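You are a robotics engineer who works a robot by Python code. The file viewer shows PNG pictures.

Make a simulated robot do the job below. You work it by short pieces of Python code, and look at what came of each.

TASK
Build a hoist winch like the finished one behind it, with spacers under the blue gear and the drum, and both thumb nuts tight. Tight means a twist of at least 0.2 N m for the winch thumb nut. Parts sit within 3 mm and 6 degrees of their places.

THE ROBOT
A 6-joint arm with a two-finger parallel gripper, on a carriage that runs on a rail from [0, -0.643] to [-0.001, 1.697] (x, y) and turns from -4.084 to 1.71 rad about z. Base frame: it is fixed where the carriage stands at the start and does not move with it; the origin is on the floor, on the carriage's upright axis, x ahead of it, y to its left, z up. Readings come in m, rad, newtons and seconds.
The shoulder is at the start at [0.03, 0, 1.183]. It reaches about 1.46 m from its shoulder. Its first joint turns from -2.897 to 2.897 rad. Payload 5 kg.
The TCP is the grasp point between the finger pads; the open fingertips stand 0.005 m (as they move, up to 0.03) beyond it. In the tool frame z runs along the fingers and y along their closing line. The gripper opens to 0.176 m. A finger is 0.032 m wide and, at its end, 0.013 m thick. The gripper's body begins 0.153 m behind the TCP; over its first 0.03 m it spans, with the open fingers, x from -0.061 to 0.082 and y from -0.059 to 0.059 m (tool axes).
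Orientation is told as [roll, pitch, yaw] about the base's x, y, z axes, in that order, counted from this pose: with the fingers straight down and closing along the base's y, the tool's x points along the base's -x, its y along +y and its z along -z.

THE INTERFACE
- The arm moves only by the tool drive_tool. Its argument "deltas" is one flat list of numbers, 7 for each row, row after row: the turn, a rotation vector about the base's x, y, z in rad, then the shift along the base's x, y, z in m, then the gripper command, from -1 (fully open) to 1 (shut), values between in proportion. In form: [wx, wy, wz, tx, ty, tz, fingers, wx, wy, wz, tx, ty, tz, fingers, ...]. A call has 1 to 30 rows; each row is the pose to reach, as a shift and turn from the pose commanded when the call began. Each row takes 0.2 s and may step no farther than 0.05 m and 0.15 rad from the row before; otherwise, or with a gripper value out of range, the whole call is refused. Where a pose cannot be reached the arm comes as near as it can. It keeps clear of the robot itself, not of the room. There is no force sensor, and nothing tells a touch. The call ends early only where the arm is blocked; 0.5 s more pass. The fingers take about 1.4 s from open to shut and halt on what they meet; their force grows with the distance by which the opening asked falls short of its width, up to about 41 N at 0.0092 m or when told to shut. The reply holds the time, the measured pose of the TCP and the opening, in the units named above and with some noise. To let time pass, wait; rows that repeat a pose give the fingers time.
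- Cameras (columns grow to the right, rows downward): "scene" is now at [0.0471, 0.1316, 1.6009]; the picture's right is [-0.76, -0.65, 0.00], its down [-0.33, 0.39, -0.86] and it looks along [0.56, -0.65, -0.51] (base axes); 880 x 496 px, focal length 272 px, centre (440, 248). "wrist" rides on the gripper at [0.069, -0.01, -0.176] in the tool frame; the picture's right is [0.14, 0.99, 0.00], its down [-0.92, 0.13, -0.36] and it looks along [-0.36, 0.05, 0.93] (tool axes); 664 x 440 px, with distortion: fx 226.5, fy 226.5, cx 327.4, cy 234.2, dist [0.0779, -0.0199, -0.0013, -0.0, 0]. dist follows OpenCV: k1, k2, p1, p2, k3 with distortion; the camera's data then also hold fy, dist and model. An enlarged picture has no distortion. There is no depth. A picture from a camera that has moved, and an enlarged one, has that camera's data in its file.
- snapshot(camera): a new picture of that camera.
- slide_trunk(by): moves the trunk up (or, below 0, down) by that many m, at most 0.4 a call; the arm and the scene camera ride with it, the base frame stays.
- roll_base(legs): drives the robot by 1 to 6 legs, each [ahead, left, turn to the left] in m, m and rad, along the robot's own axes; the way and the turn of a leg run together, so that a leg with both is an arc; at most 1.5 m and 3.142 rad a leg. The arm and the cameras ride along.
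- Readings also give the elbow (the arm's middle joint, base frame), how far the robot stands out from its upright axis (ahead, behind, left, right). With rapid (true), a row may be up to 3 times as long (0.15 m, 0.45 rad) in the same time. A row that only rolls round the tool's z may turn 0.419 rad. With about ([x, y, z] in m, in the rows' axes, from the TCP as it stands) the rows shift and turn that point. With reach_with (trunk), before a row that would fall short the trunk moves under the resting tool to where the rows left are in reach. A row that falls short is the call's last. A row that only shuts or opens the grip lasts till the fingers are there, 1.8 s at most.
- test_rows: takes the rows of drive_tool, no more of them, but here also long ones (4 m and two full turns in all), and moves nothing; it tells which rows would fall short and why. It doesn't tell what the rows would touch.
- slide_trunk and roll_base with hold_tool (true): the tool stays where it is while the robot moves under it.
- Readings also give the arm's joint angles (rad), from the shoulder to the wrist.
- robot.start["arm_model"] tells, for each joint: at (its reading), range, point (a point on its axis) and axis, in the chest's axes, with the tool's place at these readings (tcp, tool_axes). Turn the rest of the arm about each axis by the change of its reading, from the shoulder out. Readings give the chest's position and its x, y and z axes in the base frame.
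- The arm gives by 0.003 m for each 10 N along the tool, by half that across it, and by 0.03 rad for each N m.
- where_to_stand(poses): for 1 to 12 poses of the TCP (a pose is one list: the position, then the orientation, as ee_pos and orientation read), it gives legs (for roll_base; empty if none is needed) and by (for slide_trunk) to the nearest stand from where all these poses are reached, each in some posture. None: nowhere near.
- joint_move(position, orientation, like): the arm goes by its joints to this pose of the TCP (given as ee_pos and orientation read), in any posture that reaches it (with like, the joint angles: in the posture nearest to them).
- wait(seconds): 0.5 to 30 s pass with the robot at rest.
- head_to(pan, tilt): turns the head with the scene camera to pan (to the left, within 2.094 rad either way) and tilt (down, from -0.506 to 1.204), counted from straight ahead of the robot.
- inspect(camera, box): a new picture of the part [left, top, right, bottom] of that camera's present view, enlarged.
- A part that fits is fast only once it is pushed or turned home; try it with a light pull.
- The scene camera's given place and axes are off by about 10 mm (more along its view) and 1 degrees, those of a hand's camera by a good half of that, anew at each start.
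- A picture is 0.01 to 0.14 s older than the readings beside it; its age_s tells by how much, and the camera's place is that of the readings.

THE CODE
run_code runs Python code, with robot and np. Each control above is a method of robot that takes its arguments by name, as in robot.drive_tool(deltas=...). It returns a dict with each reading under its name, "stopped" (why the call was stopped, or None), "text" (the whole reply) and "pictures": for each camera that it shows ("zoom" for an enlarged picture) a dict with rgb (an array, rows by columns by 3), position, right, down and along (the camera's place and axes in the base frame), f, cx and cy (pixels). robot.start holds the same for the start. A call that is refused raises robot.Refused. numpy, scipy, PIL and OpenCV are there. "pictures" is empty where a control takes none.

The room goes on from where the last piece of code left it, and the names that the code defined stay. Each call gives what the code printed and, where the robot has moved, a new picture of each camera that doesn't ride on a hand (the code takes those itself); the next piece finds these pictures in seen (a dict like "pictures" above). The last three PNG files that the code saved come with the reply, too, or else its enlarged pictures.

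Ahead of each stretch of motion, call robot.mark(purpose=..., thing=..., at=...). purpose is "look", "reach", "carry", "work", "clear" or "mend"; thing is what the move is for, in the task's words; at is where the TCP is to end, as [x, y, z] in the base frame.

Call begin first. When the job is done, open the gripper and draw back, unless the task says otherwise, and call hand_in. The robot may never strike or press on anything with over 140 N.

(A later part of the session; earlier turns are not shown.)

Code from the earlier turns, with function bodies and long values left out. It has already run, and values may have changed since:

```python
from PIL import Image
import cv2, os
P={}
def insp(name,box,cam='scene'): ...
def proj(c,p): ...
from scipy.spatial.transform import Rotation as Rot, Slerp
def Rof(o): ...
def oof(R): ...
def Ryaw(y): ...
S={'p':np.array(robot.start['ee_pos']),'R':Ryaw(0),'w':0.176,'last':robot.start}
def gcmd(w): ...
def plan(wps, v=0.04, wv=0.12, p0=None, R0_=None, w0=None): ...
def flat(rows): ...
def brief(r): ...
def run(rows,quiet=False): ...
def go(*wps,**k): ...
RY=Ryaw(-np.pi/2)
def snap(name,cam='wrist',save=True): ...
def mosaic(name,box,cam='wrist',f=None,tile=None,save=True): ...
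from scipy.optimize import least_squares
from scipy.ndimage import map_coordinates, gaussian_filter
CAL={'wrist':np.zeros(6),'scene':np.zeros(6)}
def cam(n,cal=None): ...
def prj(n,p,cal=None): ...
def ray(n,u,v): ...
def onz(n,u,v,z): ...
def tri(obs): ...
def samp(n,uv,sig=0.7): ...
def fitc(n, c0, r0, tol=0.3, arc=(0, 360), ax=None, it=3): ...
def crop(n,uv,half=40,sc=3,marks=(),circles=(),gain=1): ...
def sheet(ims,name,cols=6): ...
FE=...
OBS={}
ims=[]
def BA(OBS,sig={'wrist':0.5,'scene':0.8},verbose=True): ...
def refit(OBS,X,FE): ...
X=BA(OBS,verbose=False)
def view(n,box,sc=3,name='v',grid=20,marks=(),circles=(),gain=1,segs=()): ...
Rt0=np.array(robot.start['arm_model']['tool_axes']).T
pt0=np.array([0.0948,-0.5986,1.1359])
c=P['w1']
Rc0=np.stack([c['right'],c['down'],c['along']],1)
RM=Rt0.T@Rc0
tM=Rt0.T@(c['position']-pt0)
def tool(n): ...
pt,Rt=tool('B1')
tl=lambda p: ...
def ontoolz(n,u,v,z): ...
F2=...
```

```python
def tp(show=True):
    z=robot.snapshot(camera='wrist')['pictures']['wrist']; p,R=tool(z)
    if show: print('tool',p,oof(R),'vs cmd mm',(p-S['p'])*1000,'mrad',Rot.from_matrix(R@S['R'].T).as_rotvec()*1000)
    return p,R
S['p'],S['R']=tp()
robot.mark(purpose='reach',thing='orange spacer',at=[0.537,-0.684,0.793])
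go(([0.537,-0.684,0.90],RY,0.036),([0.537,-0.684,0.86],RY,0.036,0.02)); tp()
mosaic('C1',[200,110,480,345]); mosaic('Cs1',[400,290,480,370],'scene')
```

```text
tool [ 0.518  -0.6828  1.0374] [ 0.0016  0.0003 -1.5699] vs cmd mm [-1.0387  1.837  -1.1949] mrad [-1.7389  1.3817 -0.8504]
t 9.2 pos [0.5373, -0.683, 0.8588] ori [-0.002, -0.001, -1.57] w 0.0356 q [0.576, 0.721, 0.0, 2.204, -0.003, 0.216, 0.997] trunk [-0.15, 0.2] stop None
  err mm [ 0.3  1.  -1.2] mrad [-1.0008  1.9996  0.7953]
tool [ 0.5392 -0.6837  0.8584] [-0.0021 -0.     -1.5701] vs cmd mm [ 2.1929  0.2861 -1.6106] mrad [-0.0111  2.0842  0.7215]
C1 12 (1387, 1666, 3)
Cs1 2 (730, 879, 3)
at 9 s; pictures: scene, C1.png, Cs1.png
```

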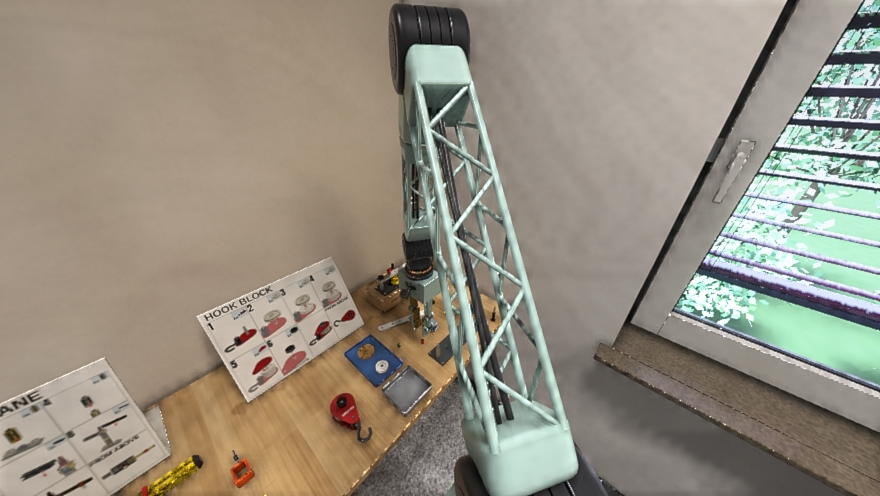

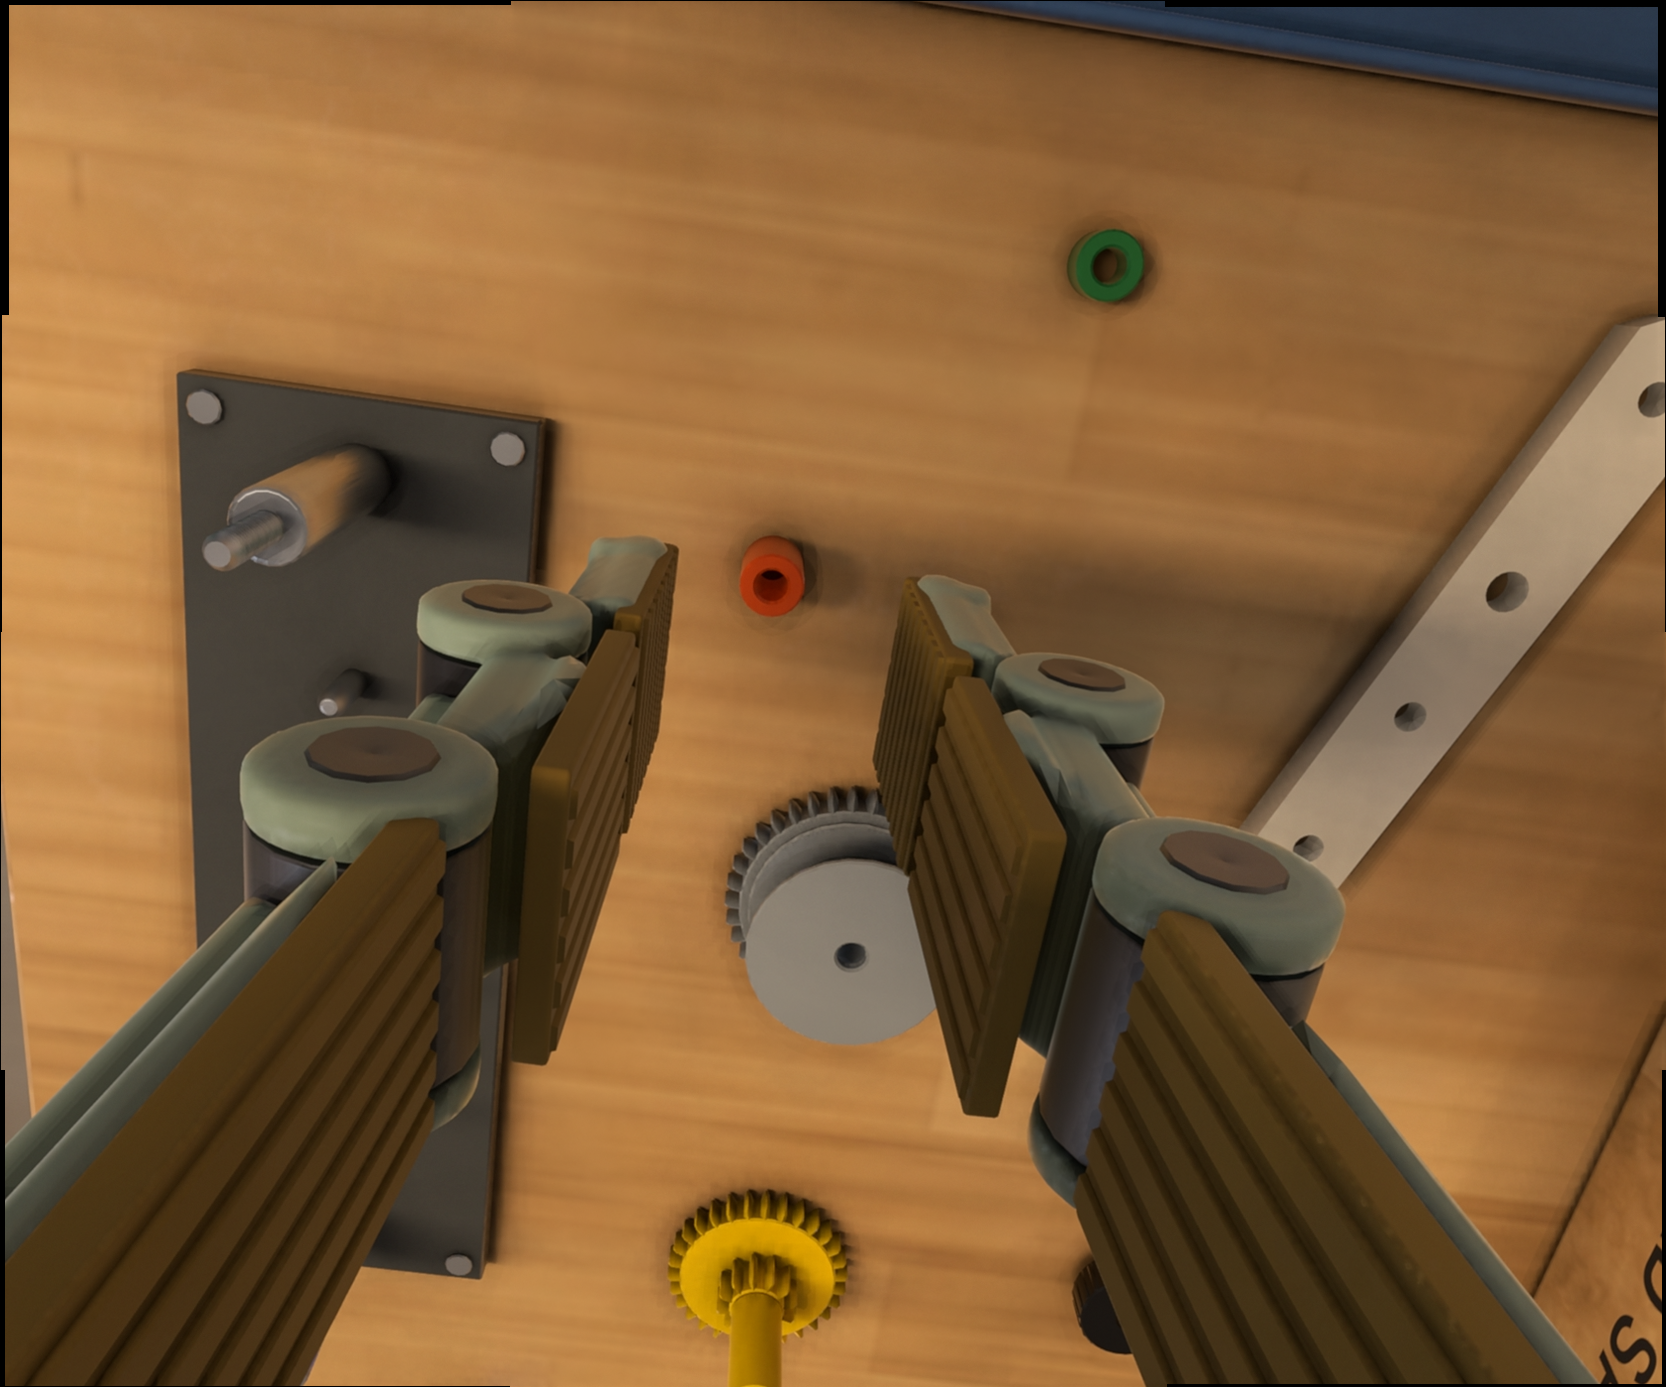

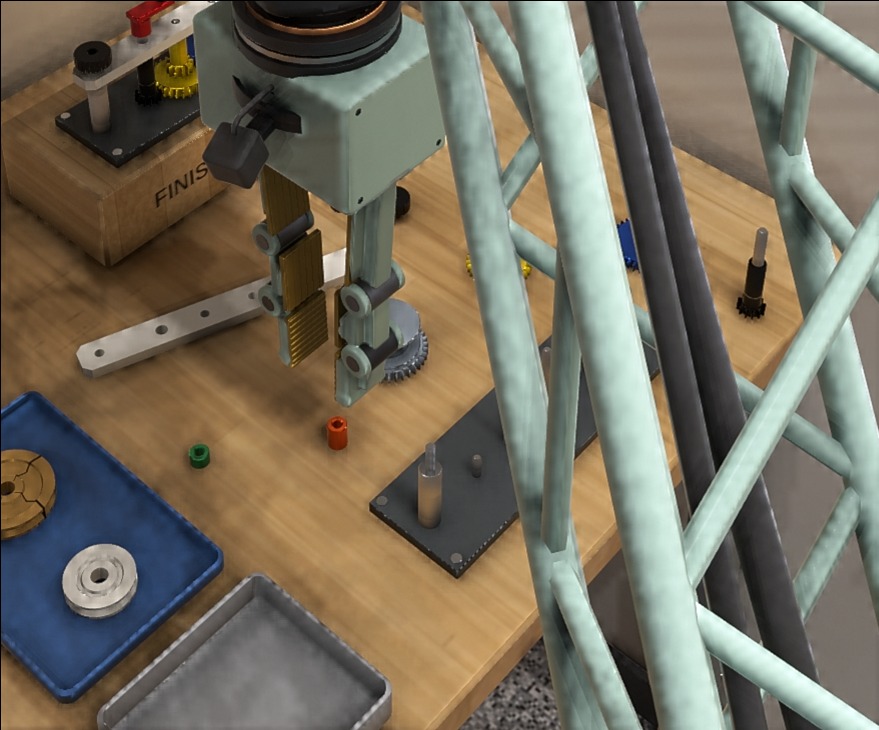

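```python
FE['scrBR']=(.78,.0031,[]); X['scrBR']=onz('B1',*OBS['scrBR'][0][1:],0.78)
for k in ('or','gr','drum','yel','blue'): FE[k]=(0,.0031,[])
def addobs(n,keys,show=True,maxd=8,name='fits'):
    ims=[]
    for k in keys:
        c,rr,q=fitc(n,X[k],FE[k][1],tol=0.45,it=4); uv=prj(n,c); d=np.hypot(*(uv-prj(n,X[k])))
        OBS[k]=[o for o in OBS.get(k,[]) if o[0]!=n]
        if d<maxd and q>0.55: OBS[k].append((n,uv[0],uv[1]))
        print(k,'d mm',(c-X[k])[:2]*1e3,'r',round(rr*1e3,2),'q',round(q,2))
        im=crop(n,uv,28,4,marks=[c],circles=[(c,rr)],gain=1.3); cv2.putText(im,f'{k} {rr*1e3:.1f}',(0,10),0,.4,(255,255,255)); ims.append(im)
    if show: sheet(ims,name,6)
addobs('C1',['scrFL','scrBL','scrBR','or','gr','drum','b1','b2','b3'])
OBS['studL']=[('C1',217,554),('Bs1',783,651),('Cs1',431,445)]; OBS['stub']=[('C1',329,707),('B1',392.5,436.5),('Bs1',829,662)]
X=BA(OBS)
pt,Rt=tool('C1'); 
for ob in [[('C1',906,580),('Cs1',294,366)],[('C1',873,763),('Cs1',327,343)],[('C1',678,548),('Cs1',336,398)]]:
    p,e=tri(ob); print((Rt.T@(p-pt))*1e3,e)
print([ontoolz('C1',u,v,0.0175) for u,v in [(906,580),(873,763),(678,548),(658,737)]])
```

```text
scrFL d mm [ 0.788  -1.3517] r 3.41 q 0.62
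scrBL d mm [ 1.1149 -1.523 ] r 3.31 q 0.88
scrBR d mm [ 0.8547 -2.7663] r 3.2 q 0.91
or d mm [ 1.3216 -1.8114] r 3.5 q 0.7
gr d mm [-0.5187 -0.8202] r 3.98 q 0.5
drum d mm [ 0.524  -0.3024] r 4.11 q 0.42
b1 d mm [-1.7352 -0.3614] r 3.89 q 0.56
b2 d mm [ 0.3286 -0.3738] r 1.1 q 0.57
b3 d mm [-0.4851  0.4021] r 1.88 q 0.52
wrist [-5.7921 -6.3923  1.3393  0.1758  5.3132  2.6994] sd [0.7502 1.0658 1.6236 0.6394 2.2539 5.3333]
scene [-10.7654  -8.7469 -11.7312  -0.7917   1.0382 -23.4901] sd [2.188  1.8685 1.6295 2.0603 5.3258 3.2513] rms 1.054637048950371
scrFL [ 0.4216 -0.6657  0.7796] [('sb', 0.6), ('w1', 0.2), ('B1', 0.2), ('Bs1', 0.7)]
scrBL [ 0.4818 -0.6655  0.78  ] [('sb', 0.5), ('w1', 0.1), ('B1', 0.1), ('Bs1', 0.7)]
scrFR [ 0.4215 -0.8781  0.7793] [('sb', 0.5), ('w3', 0.1), ('Bs1', 0.3)]
yel [ 0.5596 -0.8731  0.8165] [('sb', 0.8), ('w3', 0.2), ('B1', 0.1), ('Bs1', 0.9)]
blue [ 0.4894 -0.9613  0.8072] [('sb', 1.0), ('w3', 0.5), ('B1', 0.4), ('Bs1', 0.3)]
drum [ 0.5653 -0.7601  0.7989] [('sb', 0.5), ('w3', 0.2), ('B1', 0.1), ('Bs1', 0.2)]
or [ 0.5375 -0.6837  0.7888] [('sb', 0.7), ('w1', 0.2), ('B1', 0.1), ('Bs1', 0.4)]
gr [ 0.5925 -0.6157  0.7804] [('sb', 0.3), ('w1', 0.2), ('B1', 0.0), ('Bs1', 0.6)]
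b0 [ 0.7045 -0.6253  0.7794] [('sc', 0.3), ('w1', 0.3), ('B1', 0.1), ('Bs1', 0.1)]
b1 [ 0.6892 -0.6665  0.7795] [('sc', 0.4), ('w1', 0.1), ('B1', 0.1), ('Bs1', 0.1)]
b2 [ 0.6782 -0.6961  0.7794] [('sc', 0.3), ('w1', 0.1), ('B1', 0.3), ('Bs1', 0.1), ('C1', 0.2)]
b3 [ 0.6659 -0.7299  0.7792] [('sc', 0.3), ('w1', 0.1), ('B1', 0.0), ('Bs1', 0.2)]
b4 [ 0.6533 -0.7636  0.779 ] [('sc', 0.2), ('w1', 0.1), ('Bs1', 0.2)]
b5 [ 0.6381 -0.8054  0.7789] [('sc', 0.1), ('w1', 0.0), ('Bs1', 0.1)]
sFL [ 0.7863 -0.7154  0.8511] [('sa', 0.2), ('w2', 0.2), ('B2', 0.1), ('Bs1', 0.3)]
sBL [ 0.8461 -0.7153  0.8515] [('sa', 0.6), ('w2', 0.1), ('B2', 0.1)]
s2 [ 0.8169 -0.8012  0.9046] [('sa', 0.8), ('w2', 0.4), ('B2', 0.3), ('Bs1', 0.5)]
s3 [ 0.8172 -0.8374  0.9044] [('sa', 1.0), ('w2', 0.2), ('B2', 0.2), ('Bs1', 0.4)]
s4 [ 0.8175 -0.8736  0.9042] [('sa', 0.9), ('w2', 0.1), ('B2', 0.1), ('Bs1', 0.0)]
studL [ 0.4512 -0.6771  0.8446] [('C1', 0.1), ('Bs1', 0.6), ('Cs1', 0.3)]
stub [ 0.4518 -0.7217  0.7935] [('C1', 0.6), ('B1', 6.4), ('Bs1', 1.4)]
[15.3243 19.0999 19.5457] [0.43, 0.43]
[-17.5097  20.7015  25.7206] [1.5, 1.5]
[ 15.4222 -17.6667  20.3251] [0.34, 0.34]
[array([16.191 , 19.0364, 17.5   ]), array([-15.646 ,  19.0427,  17.5   ]), array([ 16.4177, -17.3798,  17.5   ]), array([-15.8841, -17.2297,  17.5   ])]
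at 9 s; pictures: fits.png
```

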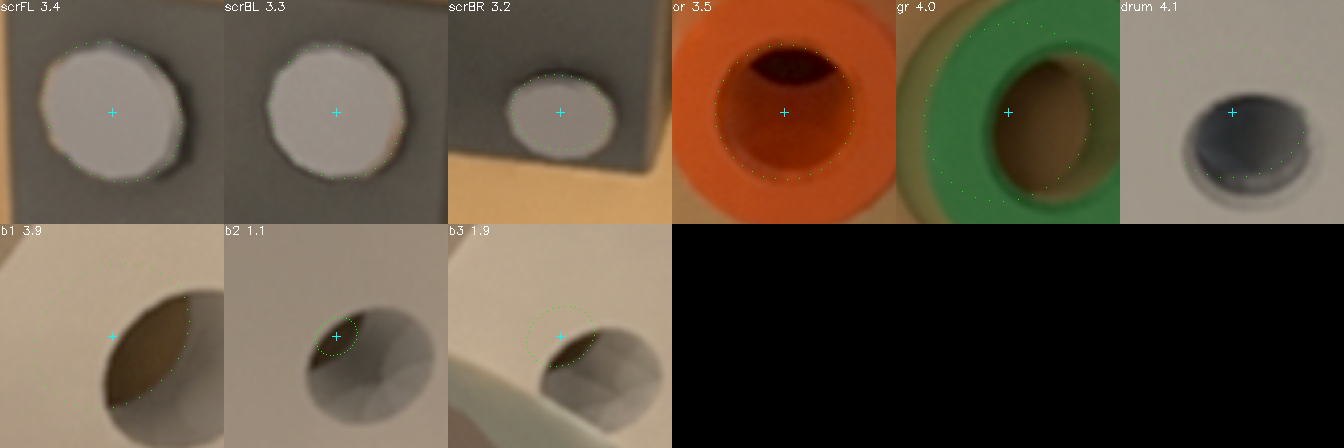

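```python
def manobs(n,d,name='fits'):
    ims=[]
    for k,(u,v) in d.items():
        c,rr,q=fitc(n,onz(n,u,v,X[k][2]),FE[k][1],tol=0.3,it=4); uv=prj(n,c)
        if np.hypot(*(uv-[u,v]))>3.5: print('manual kept',k); uv=np.array([u,v],float)
        OBS[k]=[o for o in OBS.get(k,[]) if o[0]!=n]+[(n,uv[0],uv[1])]
        im=crop(n,uv,28,4,marks=[onz(n,*uv,X[k][2])],circles=[(c,rr)],gain=1.3); cv2.putText(im,f'{k} {rr*1e3:.1f} {q:.2f}',(0,10),0,.4,(255,255,255)); ims.append(im)
    sheet(ims,name,6)
manobs('C1',{'scrFL':(204,407),'scrBL':(507,448),'scrBR':(458,1264),'or':(770,586),'gr':(1109,265),'drum':(850,956),'b1':(1507,591),'b2':(1410,717),'b3':(1308,847)})
X=BA(OBS)
```

```text
Traceback (most recent call last):
  File "code15", line 10, in <module>
    manobs('C1',{'scrFL':(204,407),'scrBL':(507,448),'scrBR':(458,1264),'or':(770,586),'gr':(1109,265),'drum':(850,956),'b1':(1507,591),'b2':(1410,717),'b3':(1308,847)})
    ~~~~~~^^^^^^^^^^^^^^^^^^^^^^^^^^^^^^^^^^^^^^^^^^^^^^^^^^^^^^^^^^^^^^^^^^^^^^^^^^^^^^^^^^^^^^^^^^^^^^^^^^^^^^^^^^^^^^^^^^^^^^^^^^^^^^^^^^^^^^^^^^^^^^^^^^^^^^^^^^^^^^^
  File "code15", line 5, in manobs
    c,rr,q=fitc(n,onz(n,u,v,X[k][2]),FE[k][1],tol=0.3,it=4); uv=prj(n,c)
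                            ~^^^
KeyError: 'scrBR'
at 9 s; pictures: none, as the robot has not moved
```

```python
X['scrBR']=onz('B1',*OBS['scrBR'][0][1:],0.78)
manobs('C1',{'scrFL':(204,407),'scrBL':(507,448),'scrBR':(458,1264),'or':(770,586),'gr':(1109,265),'drum':(850,956),'b1':(1507,591),'b2':(1410,717),'b3':(1308,847)})
X=BA(OBS)
```

```text
wrist [-11.2311  -1.2889   5.8995  -3.4405   4.4954   1.912 ] sd [0.4717 0.8918 2.0161 0.5184 2.1108 5.0646]
scene [ -2.8506  -3.8167  -9.3909  -4.3219   8.3131 -20.5548] sd [2.4884 1.5805 1.8557 1.8974 5.3934 3.2224] rms 0.8836046205114971
scrFL [ 0.4216 -0.6664  0.7833] [('sb', 1.3), ('w1', 0.5), ('B1', 0.2), ('Bs1', 0.0), ('C1', 0.1)]
scrBL [ 0.4813 -0.6664  0.7843] [('sb', 1.5), ('w1', 0.4), ('B1', 0.0), ('Bs1', 0.2), ('C1', 0.1)]
scrFR [ 0.4201 -0.8771  0.7834] [('sb', 1.0), ('w3', 0.4), ('Bs1', 1.5)]
scrBR [ 0.4806 -0.8767  0.7858] [('B1', 0.3), ('C1', 0.2)]
yel [ 0.5578 -0.8733  0.8202] [('sb', 0.6), ('w3', 0.6), ('B1', 0.2), ('Bs1', 1.8)]
blue [ 0.4878 -0.9614  0.8103] [('sb', 2.5), ('w3', 2.5), ('B1', 0.4), ('Bs1', 1.4)]
drum [ 0.5639 -0.7606  0.8035] [('sb', 0.1), ('w3', 0.2), ('B1', 0.4), ('Bs1', 0.3), ('C1', 0.3)]
or [ 0.5362 -0.6846  0.794 ] [('sb', 2.3), ('w1', 0.2), ('B1', 0.5), ('Bs1', 0.4), ('C1', 0.3)]
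gr [ 0.5912 -0.6173  0.7848] [('sb', 1.0), ('w1', 1.7), ('B1', 0.3), ('Bs1', 0.6), ('C1', 0.3)]
b0 [ 0.7021 -0.627   0.7852] [('sc', 1.8), ('w1', 1.2), ('B1', 0.3), ('Bs1', 0.3)]
b1 [ 0.6867 -0.6679  0.7857] [('sc', 2.2), ('w1', 0.3), ('B1', 0.2), ('Bs1', 0.5), ('C1', 0.2)]
b2 [ 0.6759 -0.6972  0.7855] [('sc', 1.5), ('w1', 0.1), ('B1', 0.3), ('Bs1', 0.4), ('C1', 0.3)]
b3 [ 0.6637 -0.7307  0.7851] [('sc', 1.3), ('w1', 0.3), ('B1', 0.4), ('Bs1', 0.6), ('C1', 0.4)]
b4 [ 0.6509 -0.7641  0.7845] [('sc', 0.2), ('w1', 0.1), ('Bs1', 0.6)]
b5 [ 0.6355 -0.8055  0.7843] [('sc', 0.2), ('w1', 0.2), ('Bs1', 0.7)]
sFL [ 0.7824 -0.7163  0.8572] [('sa', 1.2), ('w2', 1.4), ('B2', 0.3), ('Bs1', 0.1)]
sBL [ 0.8418 -0.7165  0.8579] [('sa', 1.5), ('w2', 0.9), ('B2', 0.3)]
s2 [ 0.8138 -0.8023  0.9092] [('sa', 1.4), ('w2', 1.8), ('B2', 0.8), ('Bs1', 0.8)]
s3 [ 0.8149 -0.839   0.9083] [('sa', 2.4), ('w2', 0.7), ('B2', 0.7), ('Bs1', 0.9)]
s4 [ 0.8156 -0.8755  0.9077] [('sa', 2.8), ('w2', 0.2), ('B2', 0.2), ('Bs1', 0.6)]
studL [ 0.4505 -0.676   0.8489] [('C1', 0.1), ('Bs1', 0.4), ('Cs1', 0.7)]
stub [ 0.4512 -0.72    0.7989] [('C1', 0.4), ('B1', 1.3), ('Bs1', 0.2)]
at 9 s; pictures: fits.png
```

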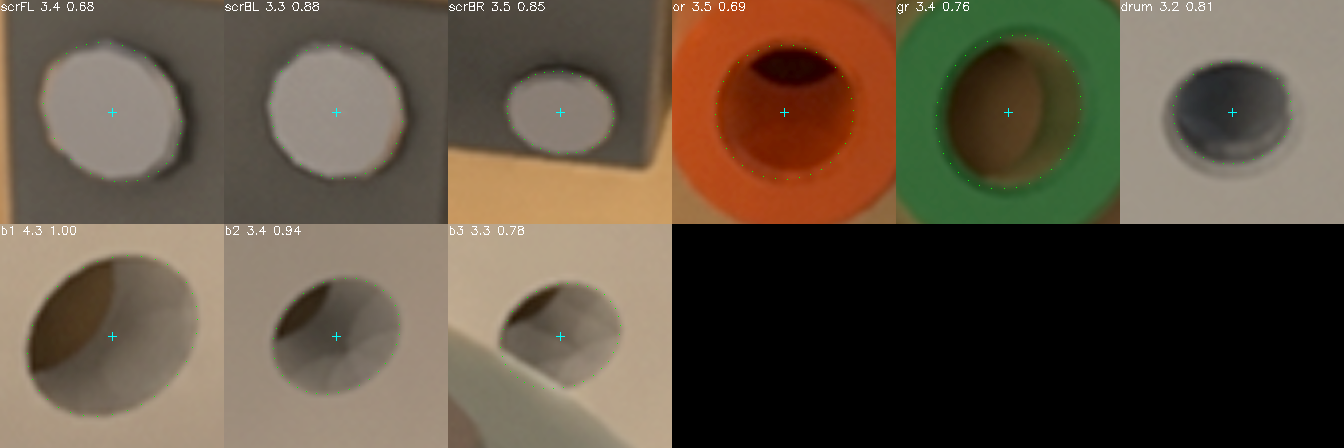

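```python
GRP={'w1':'A','w2':'A','w3':'A','B1':'B','B2':'B','C1':'C','sa':'As','sb':'As','sc':'As','z0':'As','Bs1':'Bs','Cs1':'Bs'}
DV={}; FS={'wrist':0.,'scene':0.}
def cam(n,cal=None,dv=None,fs=None):
    c=P[n] if isinstance(n,str) else n; cal=CAL if cal is None else cal; dv=DV if dv is None else dv; fs=FS if fs is None else fs
    R=np.stack([c['right'],c['down'],c['along']],1); U,_,Vt=np.linalg.svd(R); R=U@Vt
    k=cal[c['cam']]; o=np.array(c['position'])+R@k[3:]; R=R@Rot.from_rotvec(k[:3]).as_matrix()
    g=GRP.get(n,n) if isinstance(n,str) else None
    if g in dv: o=o+dv[g][3:]; R=Rot.from_rotvec(dv[g][:3]).as_matrix()@R
    return o,R,c['f']*(1+fs[c['cam']]),c['cx'],c['cy']
def BA(OBS,sp=0.001,sr=0.002,sf=1e-6,sps=0.0003,verbose=True,level=(),commit=True,sig={'wrist':0.4,'scene':0.6}):
    keys=[k for k in OBS if len(OBS[k])>1]; X0=np.array([tri(OBS[k])[0] for k in keys])
    gs=sorted({GRP.get(o[0],o[0]) for k in keys for o in OBS[k]}); ng=len(gs)
    gc={GRP.get(o[0],o[0]):P[o[0]]['cam'] for k in keys for o in OBS[k]}
    pri=np.concatenate([[sr]*3+[sp]*3 if gc[g]=='wrist' else [sps]*6 for g in gs])
    byv={}
    for i,k in enumerate(keys):
        for n,u,v in OBS[k]: byv.setdefault(n,[]).append((i,u,v))
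    byv={n:np.array(a) for n,a in byv.items()}
    lv=[[keys.index(k) for k in L if k in keys] for L in level]
    def un(x): return {'wrist':x[:6],'scene':x[6:12]},dict(zip(gs,x[14:14+6*ng].reshape(-1,6))),{'wrist':x[12],'scene':x[13]},x[14+6*ng:].reshape(-1,3)
    def res(x):
        cal,dv,fs,X=un(x); out=[]
        for n,a in byv.items():
            o,R,f,cx,cy=cam(n,cal,dv,fs); q=(X[a[:,0].astype(int)]-o)@R; s=sig[P[n]['cam']]*max(1,f/1400)
            out+=[(cx+f*q[:,0]/q[:,2]-a[:,1])/s,(cy+f*q[:,1]/q[:,2]-a[:,2])/s]
        res.n=sum(len(a) for a in out)
        for L in lv: out.append((X[L,2]-X[L,2].mean())/0.0001)
        return np.concatenate(out+[x[:3]/.01,x[3:6]/.005,x[6:9]/.017,x[9:12]/.015,x[12:14]/sf,x[14:14+6*ng]/pri])
    s=least_squares(res,np.r_[CAL['wrist'],CAL['scene'],0,0,np.concatenate([DV.get(g,np.zeros(6)) for g in gs]),X0.ravel()],loss='soft_l1',f_scale=2,x_scale=1e-3)
    cal,dv,fs,Xa=un(s.x); X=dict(zip(keys,Xa)); sd=np.sqrt(np.diag(np.linalg.inv(s.jac.T@s.jac)))
    print('wrist',s.x[:6]*1e3,'sd',sd[:6]*1e3);print('scene',s.x[6:12]*1e3,'f',s.x[12:14],sd[12:14],'rms',np.sqrt(np.mean(s.fun[:res.n]**2)),'cost',s.cost)
    for g in gs: print('  ',g,dv[g]*1e3)
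    if commit:
        CAL.update(cal);DV.update(dv);FS.update(fs)
        if verbose:
            for k in keys: print(k,X[k],[(n,round(float(np.linalg.norm(prj(n,X[k])-[u,v])),1)) for n,u,v in OBS[k]])
    return X
LV=[['scrFL','scrBL','scrFR','scrBR'],['b0','b1','b2','b3','b4','b5'],['s2','s3','s4'],['sFL','sBL']]
print('f only'); BA(OBS,1e-5,1e-5,0.02,1e-5,level=LV,commit=False)
print('both'); BA(OBS,0.001,0.002,0.02,level=LV,commit=False)
print('pose only'); X=BA(OBS,level=LV)
```

```text
f only
wrist [-10.4729  -1.6834   6.5754  -4.3144   4.2106   4.8864] sd [0.3576 0.653  1.3836 0.4413 2.0324 5.1549]
scene [ -3.6052  -1.1118 -11.0216  -6.5798  10.4971 -22.3202] f [0.0024 0.0052] [0.0009 0.0043] rms 1.1291506908251987 cost 93.9352674002207
   A [-0.0008  0.0001  0.0008  0.     -0.      0.0004]
   As [-0.0014 -0.0006 -0.0004  0.0002 -0.001   0.0009]
   B [-0.0013 -0.0018 -0.0008  0.0031 -0.0035  0.0017]
   Bs [ 0.0014  0.0006  0.0004 -0.0002  0.001  -0.0009]
   C [ 0.0012  0.001  -0.0001 -0.0031  0.0035 -0.0021]
both
wrist [-3.1076 -9.0811  0.1588  0.247   7.1891  3.4428] sd [1.8337 2.2303 2.6216 1.2568 2.5026 4.9476]
scene [-10.4618  -6.3527 -13.5616  -3.0625   0.5614 -20.0604] f [-0.001  -0.0011] [0.0041 0.0042] rms 0.39994506429904747 cost 17.499815919177745
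   A [-0.3315 -0.3269 -0.5822  0.0955  0.1077  0.1277]
   As [-0.0171  0.0135  0.0029 -0.0125 -0.0372  0.0069]
   B [-0.4491 -1.1246  0.3669  0.4225 -0.6276  0.6004]
   Bs [ 0.018  -0.0097  0.0008  0.0096  0.0425 -0.0037]
   C [ 0.6153  1.0751  0.0828 -0.4909  0.4437 -0.7939]
pose only
wrist [-3.3138 -9.2731  0.4638  0.2808  7.1293  3.4238] sd [1.6642 2.1546 2.4648 1.2388 2.3755 4.9191]
scene [-10.4148  -6.0668 -13.4538  -3.2623   0.8292 -20.7217] f [-0. -0.] [0. 0.] rms 0.3999332775212005 cost 17.564599289154412
   A [-0.3577 -0.3674 -0.5469  0.0935  0.106   0.1479]
   As [-0.0297  0.0043 -0.0054 -0.0137 -0.0404  0.0176]
   B [-0.3915 -1.1224  0.3436  0.4309 -0.5893  0.6299]
   Bs [ 0.0305 -0.0004  0.009   0.0108  0.0458 -0.0144]
   C [ 0.5899  1.0443  0.0582 -0.4965  0.4074 -0.8517]
scrFL [ 0.4216 -0.6673  0.7809] [('sb', 0.2), ('w1', 0.2), ('B1', 0.3), ('Bs1', 0.1), ('C1', 0.2)]
scrBL [ 0.4817 -0.6672  0.7809] [('sb', 0.1), ('w1', 0.2), ('B1', 0.1), ('Bs1', 0.2), ('C1', 0.1)]
scrFR [ 0.4216 -0.8793  0.7809] [('sb', 0.1), ('w3', 0.0), ('Bs1', 0.1)]
scrBR [ 0.4815 -0.8795  0.7809] [('B1', 0.4), ('C1', 0.3)]
yel [ 0.5594 -0.8742  0.8177] [('sb', 0.6), ('w3', 0.1), ('B1', 0.1), ('Bs1', 0.6)]
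blue [ 0.4894 -0.9622  0.8086] [('sb', 1.2), ('w3', 0.0), ('B1', 0.1), ('Bs1', 0.4)]
drum [ 0.5653 -0.7617  0.7996] [('sb', 0.5), ('w3', 0.2), ('B1', 0.6), ('Bs1', 0.1), ('C1', 0.3)]
or [ 0.5372 -0.6855  0.7899] [('sb', 1.1), ('w1', 0.0), ('B1', 0.4), ('Bs1', 0.3), ('C1', 0.3)]
gr [ 0.5923 -0.6175  0.7809] [('sb', 0.1), ('w1', 0.2), ('B1', 0.2), ('Bs1', 0.5), ('C1', 0.1)]
b0 [ 0.7042 -0.627   0.7799] [('sc', 0.2), ('w1', 0.2), ('B1', 0.1), ('Bs1', 0.1)]
b1 [ 0.6891 -0.6683  0.7799] [('sc', 0.2), ('w1', 0.1), ('B1', 0.2), ('Bs1', 0.1), ('C1', 0.1)]
b2 [ 0.6781 -0.6978  0.7799] [('sc', 0.1), ('w1', 0.2), ('B1', 0.1), ('Bs1', 0.2), ('C1', 0.1)]
b3 [ 0.6656 -0.7315  0.7799] [('sc', 0.1), ('w1', 0.1), ('B1', 0.1), ('Bs1', 0.3), ('C1', 0.1)]
b4 [ 0.6529 -0.7652  0.7799] [('sc', 0.2), ('w1', 0.0), ('Bs1', 0.1)]
b5 [ 0.6377 -0.8068  0.7799] [('sc', 0.1), ('w1', 0.1), ('Bs1', 0.1)]
sFL [ 0.786  -0.7171  0.8514] [('sa', 0.0), ('w2', 0.1), ('B2', 0.1), ('Bs1', 0.1)]
sBL [ 0.8459 -0.7171  0.8514] [('sa', 0.1), ('w2', 0.4), ('B2', 0.2)]
s2 [ 0.8161 -0.8025  0.9052] [('sa', 0.5), ('w2', 0.1), ('B2', 0.1), ('Bs1', 0.2)]
s3 [ 0.8161 -0.8384  0.9052] [('sa', 0.5), ('w2', 0.0), ('B2', 0.1), ('Bs1', 0.2)]
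s4 [ 0.8161 -0.8744  0.9052] [('sa', 0.4), ('w2', 0.1), ('B2', 0.1), ('Bs1', 0.1)]
studL [ 0.4512 -0.6775  0.8461] [('C1', 0.1), ('Bs1', 0.2), ('Cs1', 0.5)]
stub [ 0.4517 -0.7212  0.7959] [('C1', 0.5), ('B1', 1.0), ('Bs1', 0.2)]
at 9 s; pictures: none, as the robot has not moved
```

```python
def toolraw(c):
    c=P[c] if isinstance(c,str) else c; Rc=np.stack([c['right'],c['down'],c['along']],1); R=Rc@RM.T; U,_,Vt=np.linalg.svd(R);R=U@Vt; return c['position']-R@tM,R
def tool(n):
    if not isinstance(n,str): return toolraw(n)
    o,Rc,*_=cam(n); k=CAL['wrist']; Rn=Rc@Rot.from_rotvec(k[:3]).as_matrix().T; on=o-Rn@k[3:]
    R=Rn@RM.T; U,_,Vt=np.linalg.svd(R);R=U@Vt; return on-R@tM,R
def intool(n,p): pt,Rt=tool(n); return (np.asarray(p)-pt)@Rt*1e3
for ob in [[('B1',776.5,493),('Bs1',648.5,358)],[('B1',742.5,676),('Bs1',688,331)],[('B1',461,451),('Bs1',715.5,401)],[('B1',965,590),('Bs1',621,285)],[('B1',277,498),('Bs1',736,352.5)],[('B1',1131,779),('Bs1',615.5,208)],[('B1',117,651),('Bs1',737.5,277.5)],
 [('C1',906,580),('Cs1',294,366)],[('C1',678,548),('Cs1',336,398)],[('C1',1082,674),('Cs1',268,303)],[('C1',507,598),('Cs1',353,365)],[('C1',1225,862),('Cs1',261,237)],[('C1',372,753),('Cs1',353,305)]]:
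    p,e=tri(ob); print(ob[0][0],intool(ob[0][0],p),e)
for z in (.017,.019): print([ontoolz('C1',u,v,z) for u,v in [(906,580),(873,763),(678,548),(658,737)]])
print('tool',tool('C1')[0],oof(tool('C1')[1]),'cmd',S['p'],'orange in tool',intool('C1',X['or']))
view('Cs1',[240,200,420,460],4,'v2',gain=1.3); view('C1',[560,510,1000,860],3,'v1',gain=1.3);
```

```text
B1 [15.1973 25.2783 16.7117] [0.01, 0.01]
B1 [-16.6484  25.6741  17.4027] [0.11, 0.11]
B1 [ 14.5298 -25.0498  18.3436] [0.23, 0.23]
B1 [ 15.9343  44.0373 -25.0957] [0.17, 0.17]
B1 [ 16.7348 -42.8081 -27.3108] [0.13, 0.13]
B1 [ 15.9277  45.1011 -76.3434] [0.31, 0.31]
B1 [ 16.3719 -44.2149 -76.8195] [0.01, 0.01]
C1 [14.806  18.2373 15.5921] [0.43, 0.43]
C1 [ 14.6204 -17.8369  17.0583] [0.44, 0.44]
C1 [ 16.6105  36.1993 -27.6885] [0.21, 0.21]
C1 [ 16.3954 -35.7259 -26.3545] [0.02, 0.02]
C1 [ 20.5284  33.5933 -86.4034] [0.04, 0.04]
C1 [ 16.2018 -37.2222 -76.1632] [0.2, 0.2]
[array([14.8288, 18.661 , 17.    ]), array([-16.8658,  18.6508,  17.    ]), array([ 15.0342, -17.6284,  17.    ]), array([-17.1432, -17.4833,  17.    ])]
[array([14.3444, 18.9379, 19.    ]), array([-17.6789,  18.9275,  19.    ]), array([ 14.5519, -17.7278,  19.    ]), array([-17.9591, -17.5812,  19.    ])]
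tool [ 0.5385 -0.6832  0.8575] [-0.0031  0.0006 -1.57  ] cmd [ 0.537 -0.684  0.86 ] orange in tool [-2.3221 -1.0872 67.6168]
at 9 s; pictures: v2.png, v1.png
```

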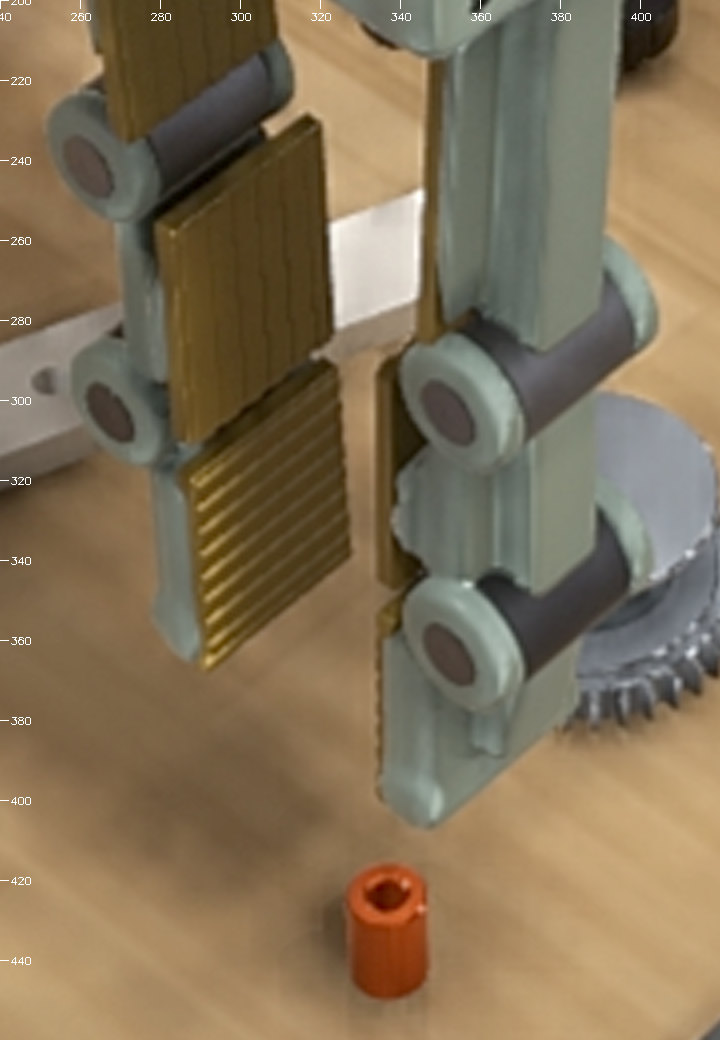

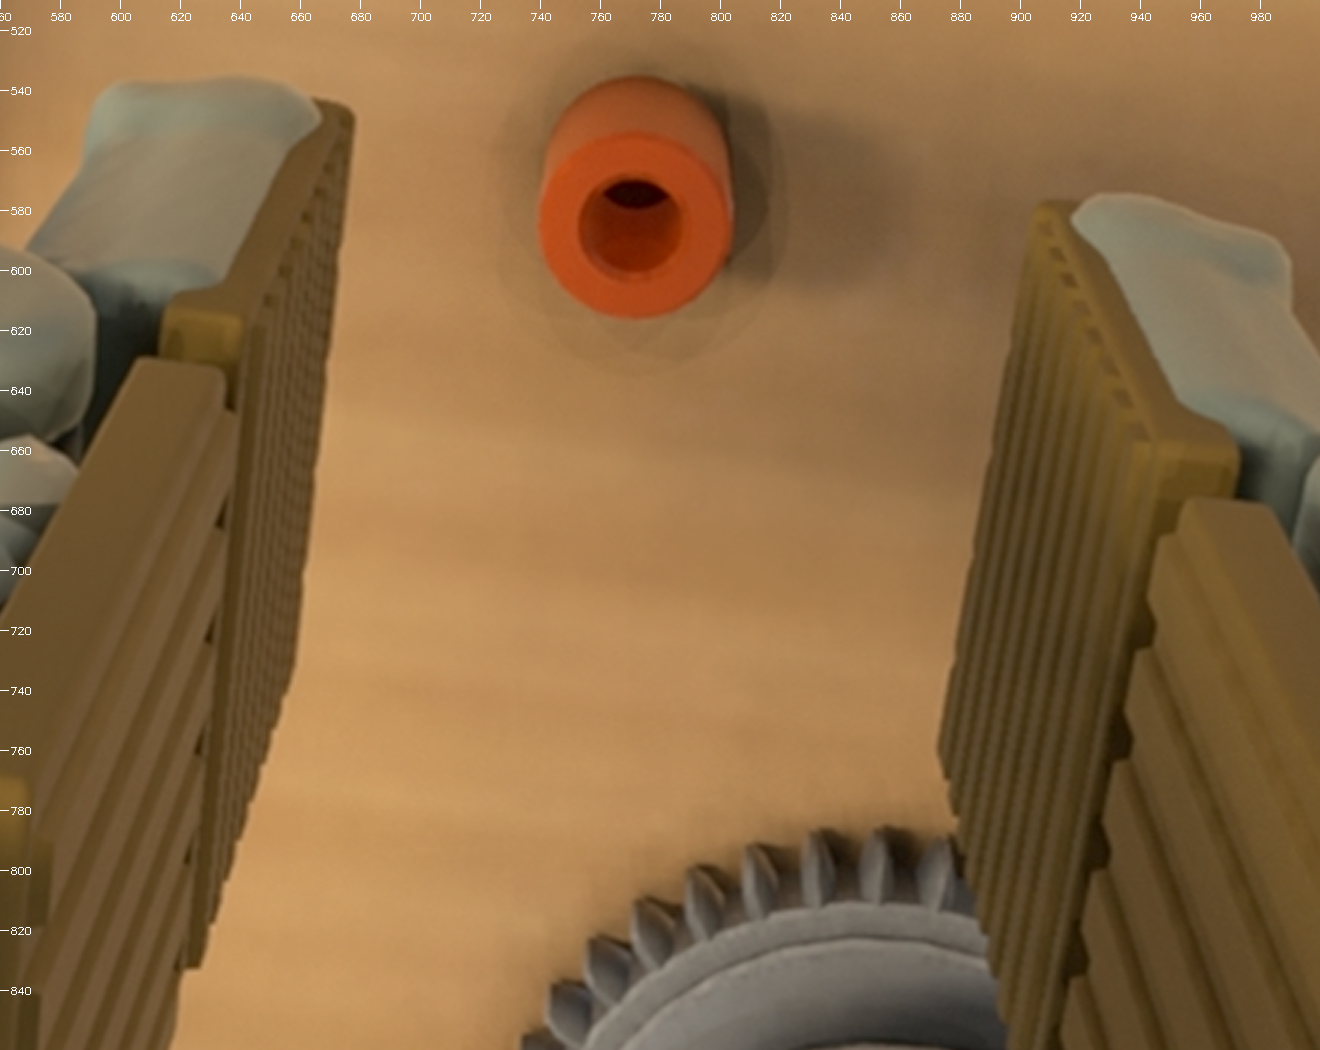

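```python
def plan(wps,v=0.04,wv=0.12):
    p=S['p']; R=S['R']; w=S['w']; rows=[]
    for wp in wps:
        q=p if wp[0] is None else np.array(wp[0],float); Q=R if wp[1] is None else wp[1]; w=w if wp[2] is None else wp[2]
        vv=wp[3] if len(wp)>3 else v
        rv=Rot.from_matrix(Q@R.T).as_rotvec()
        n=max(1,int(np.ceil(max(np.linalg.norm(q-p)/vv,np.linalg.norm(rv)/wv)-1e-6)))
        for i in range(1,n+1):
            t=i/n; rows.append((p+(q-p)*t,Rot.from_rotvec(rv*t).as_matrix()@R,w))
        p,R=q,Q
    return rows
go(([0.5353,-0.6853,0.815],RY,0.026,0.025),([0.5353,-0.6853,0.797],RY,None,0.01)); tp()
mosaic('D1',[200,110,480,345]); mosaic('Ds1',[400,300,480,370],'scene')
```

```text
t 10.5 pos [0.5363, -0.6877, 0.7967] ori [-0.001, -0.001, -1.57] w 0.0257 q [0.583, 0.822, 0.0, 2.203, -0.003, 0.117, 0.99] trunk [-0.15, 0.2] stop None
  err mm [ 1.  -2.4 -0.3] mrad [-1.0004  0.9996  0.7958]
tool [ 0.5355 -0.6865  0.7971] [-0.0016 -0.0014 -1.5689] vs cmd mm [ 0.156  -1.247   0.0896] mrad [-1.395   1.6227  1.8959]
D1 12 (1387, 1666, 3)
Ds1 1 (495, 879, 3)
at 10 s; pictures: scene, D1.png, Ds1.png
```

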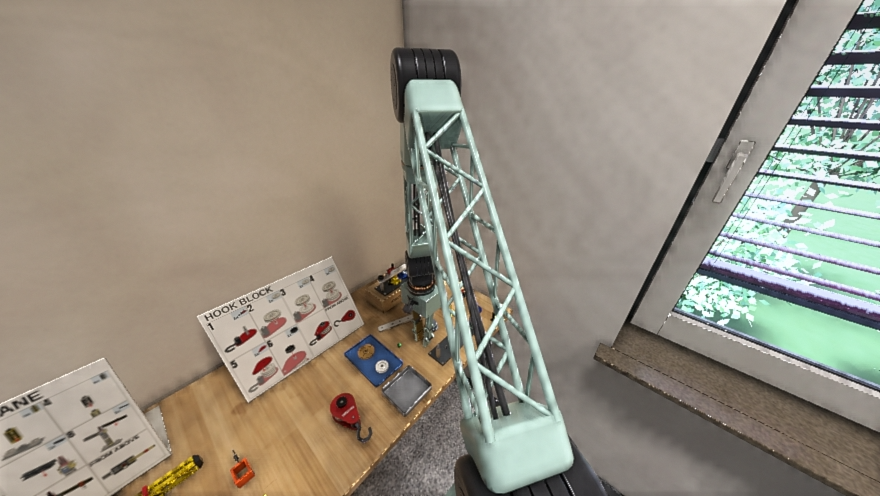

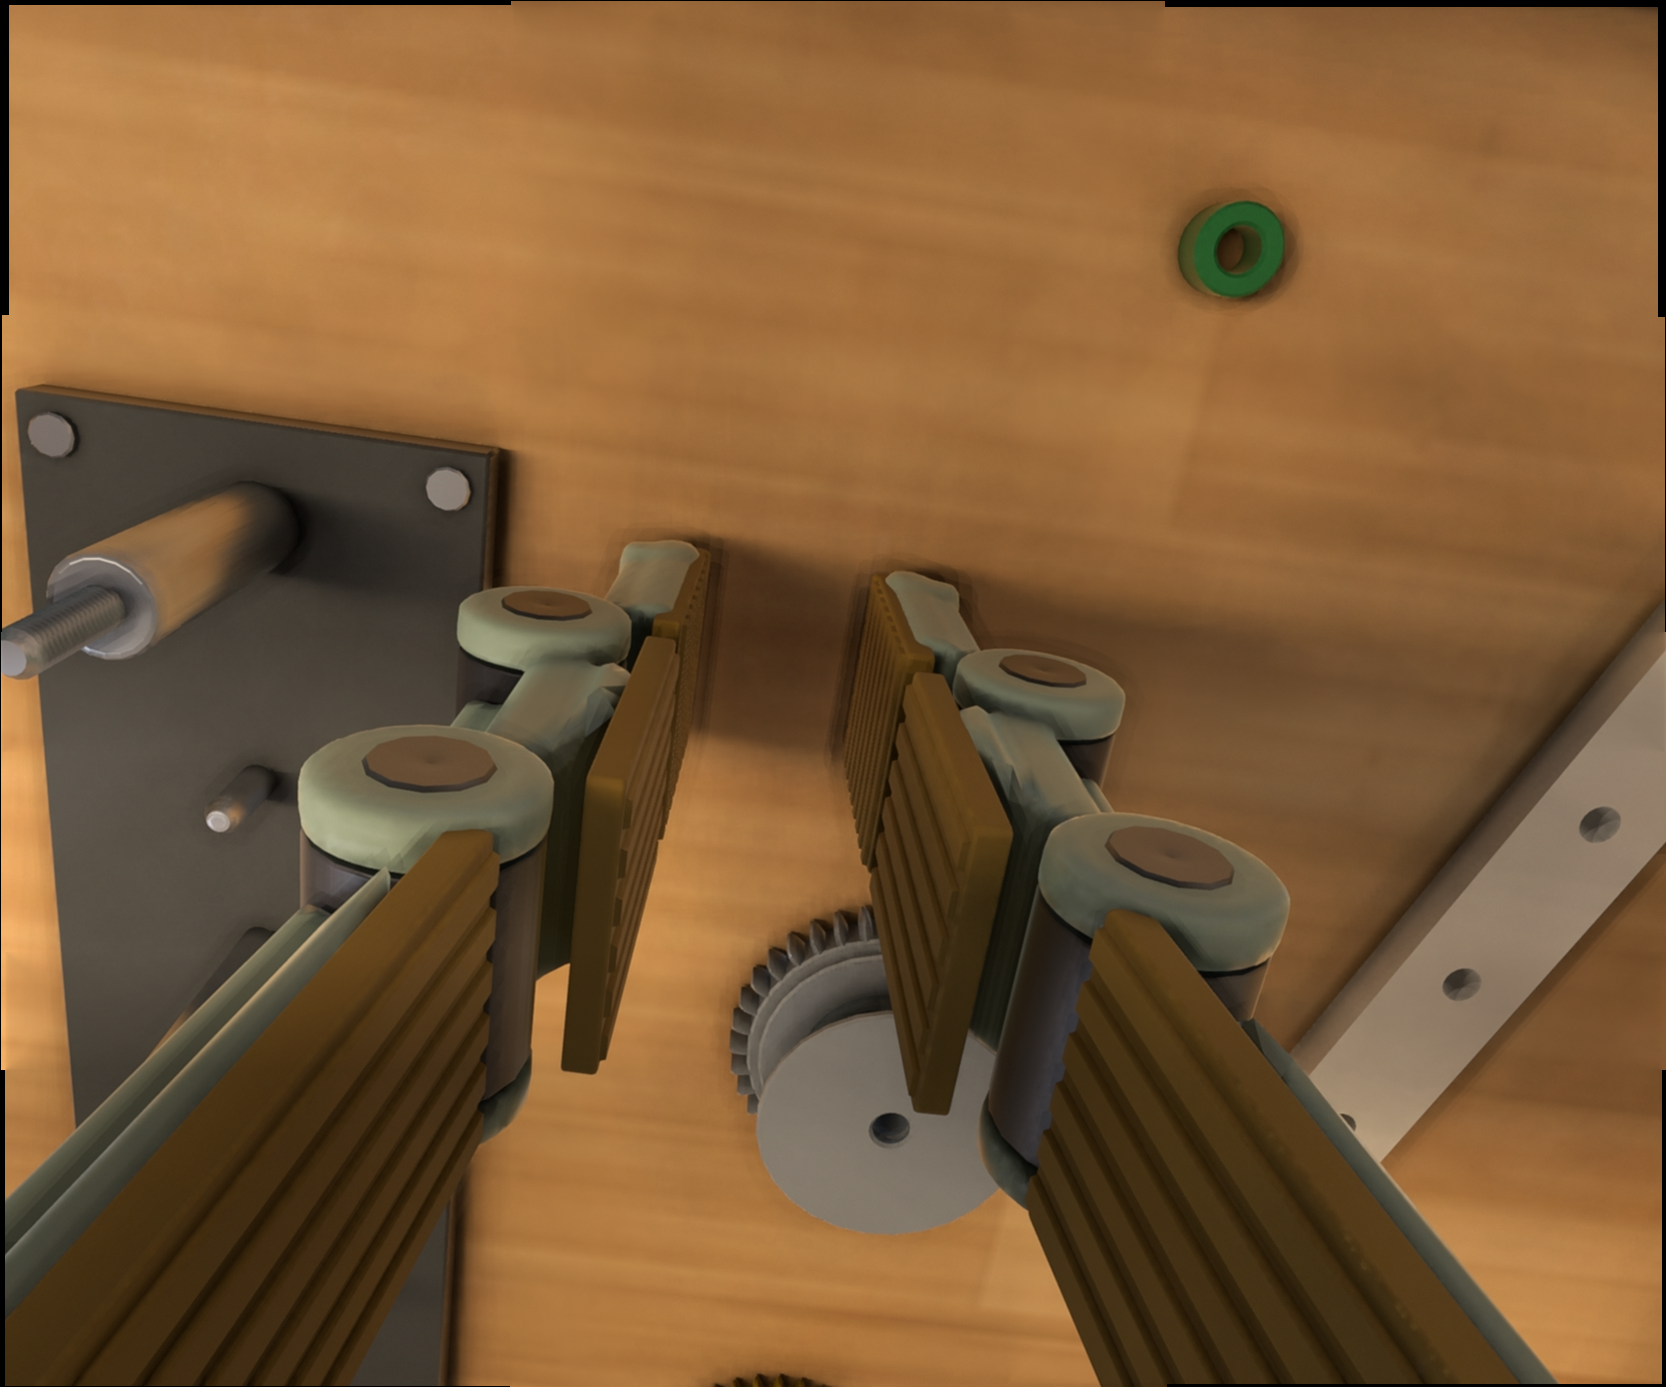

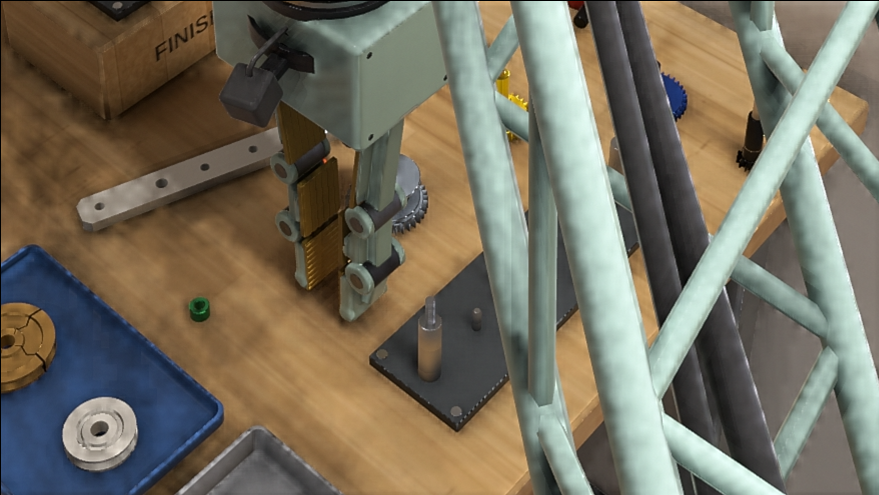

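```python
view('Ds1',[260,100,440,340],4,'v2',gain=1.3)
z=snap('Dfull'); Image.fromarray(cv2.resize(z['rgb'],None,fx=2,fy=2,interpolation=cv2.INTER_CUBIC)).save('Dfull.png')
mosaic('Ds2',[330,255,520,420],'scene')
print(onz('Ds1',325,160,0.78),onz('Ds1',325,160,0.79))
```

```text
Ds2 6 (1141, 1437, 3)
[ 0.6202 -0.7578  0.78  ] [ 0.6132 -0.7512  0.79  ]
at 10 s; pictures: v2.png, Dfull.png, Ds2.png
```

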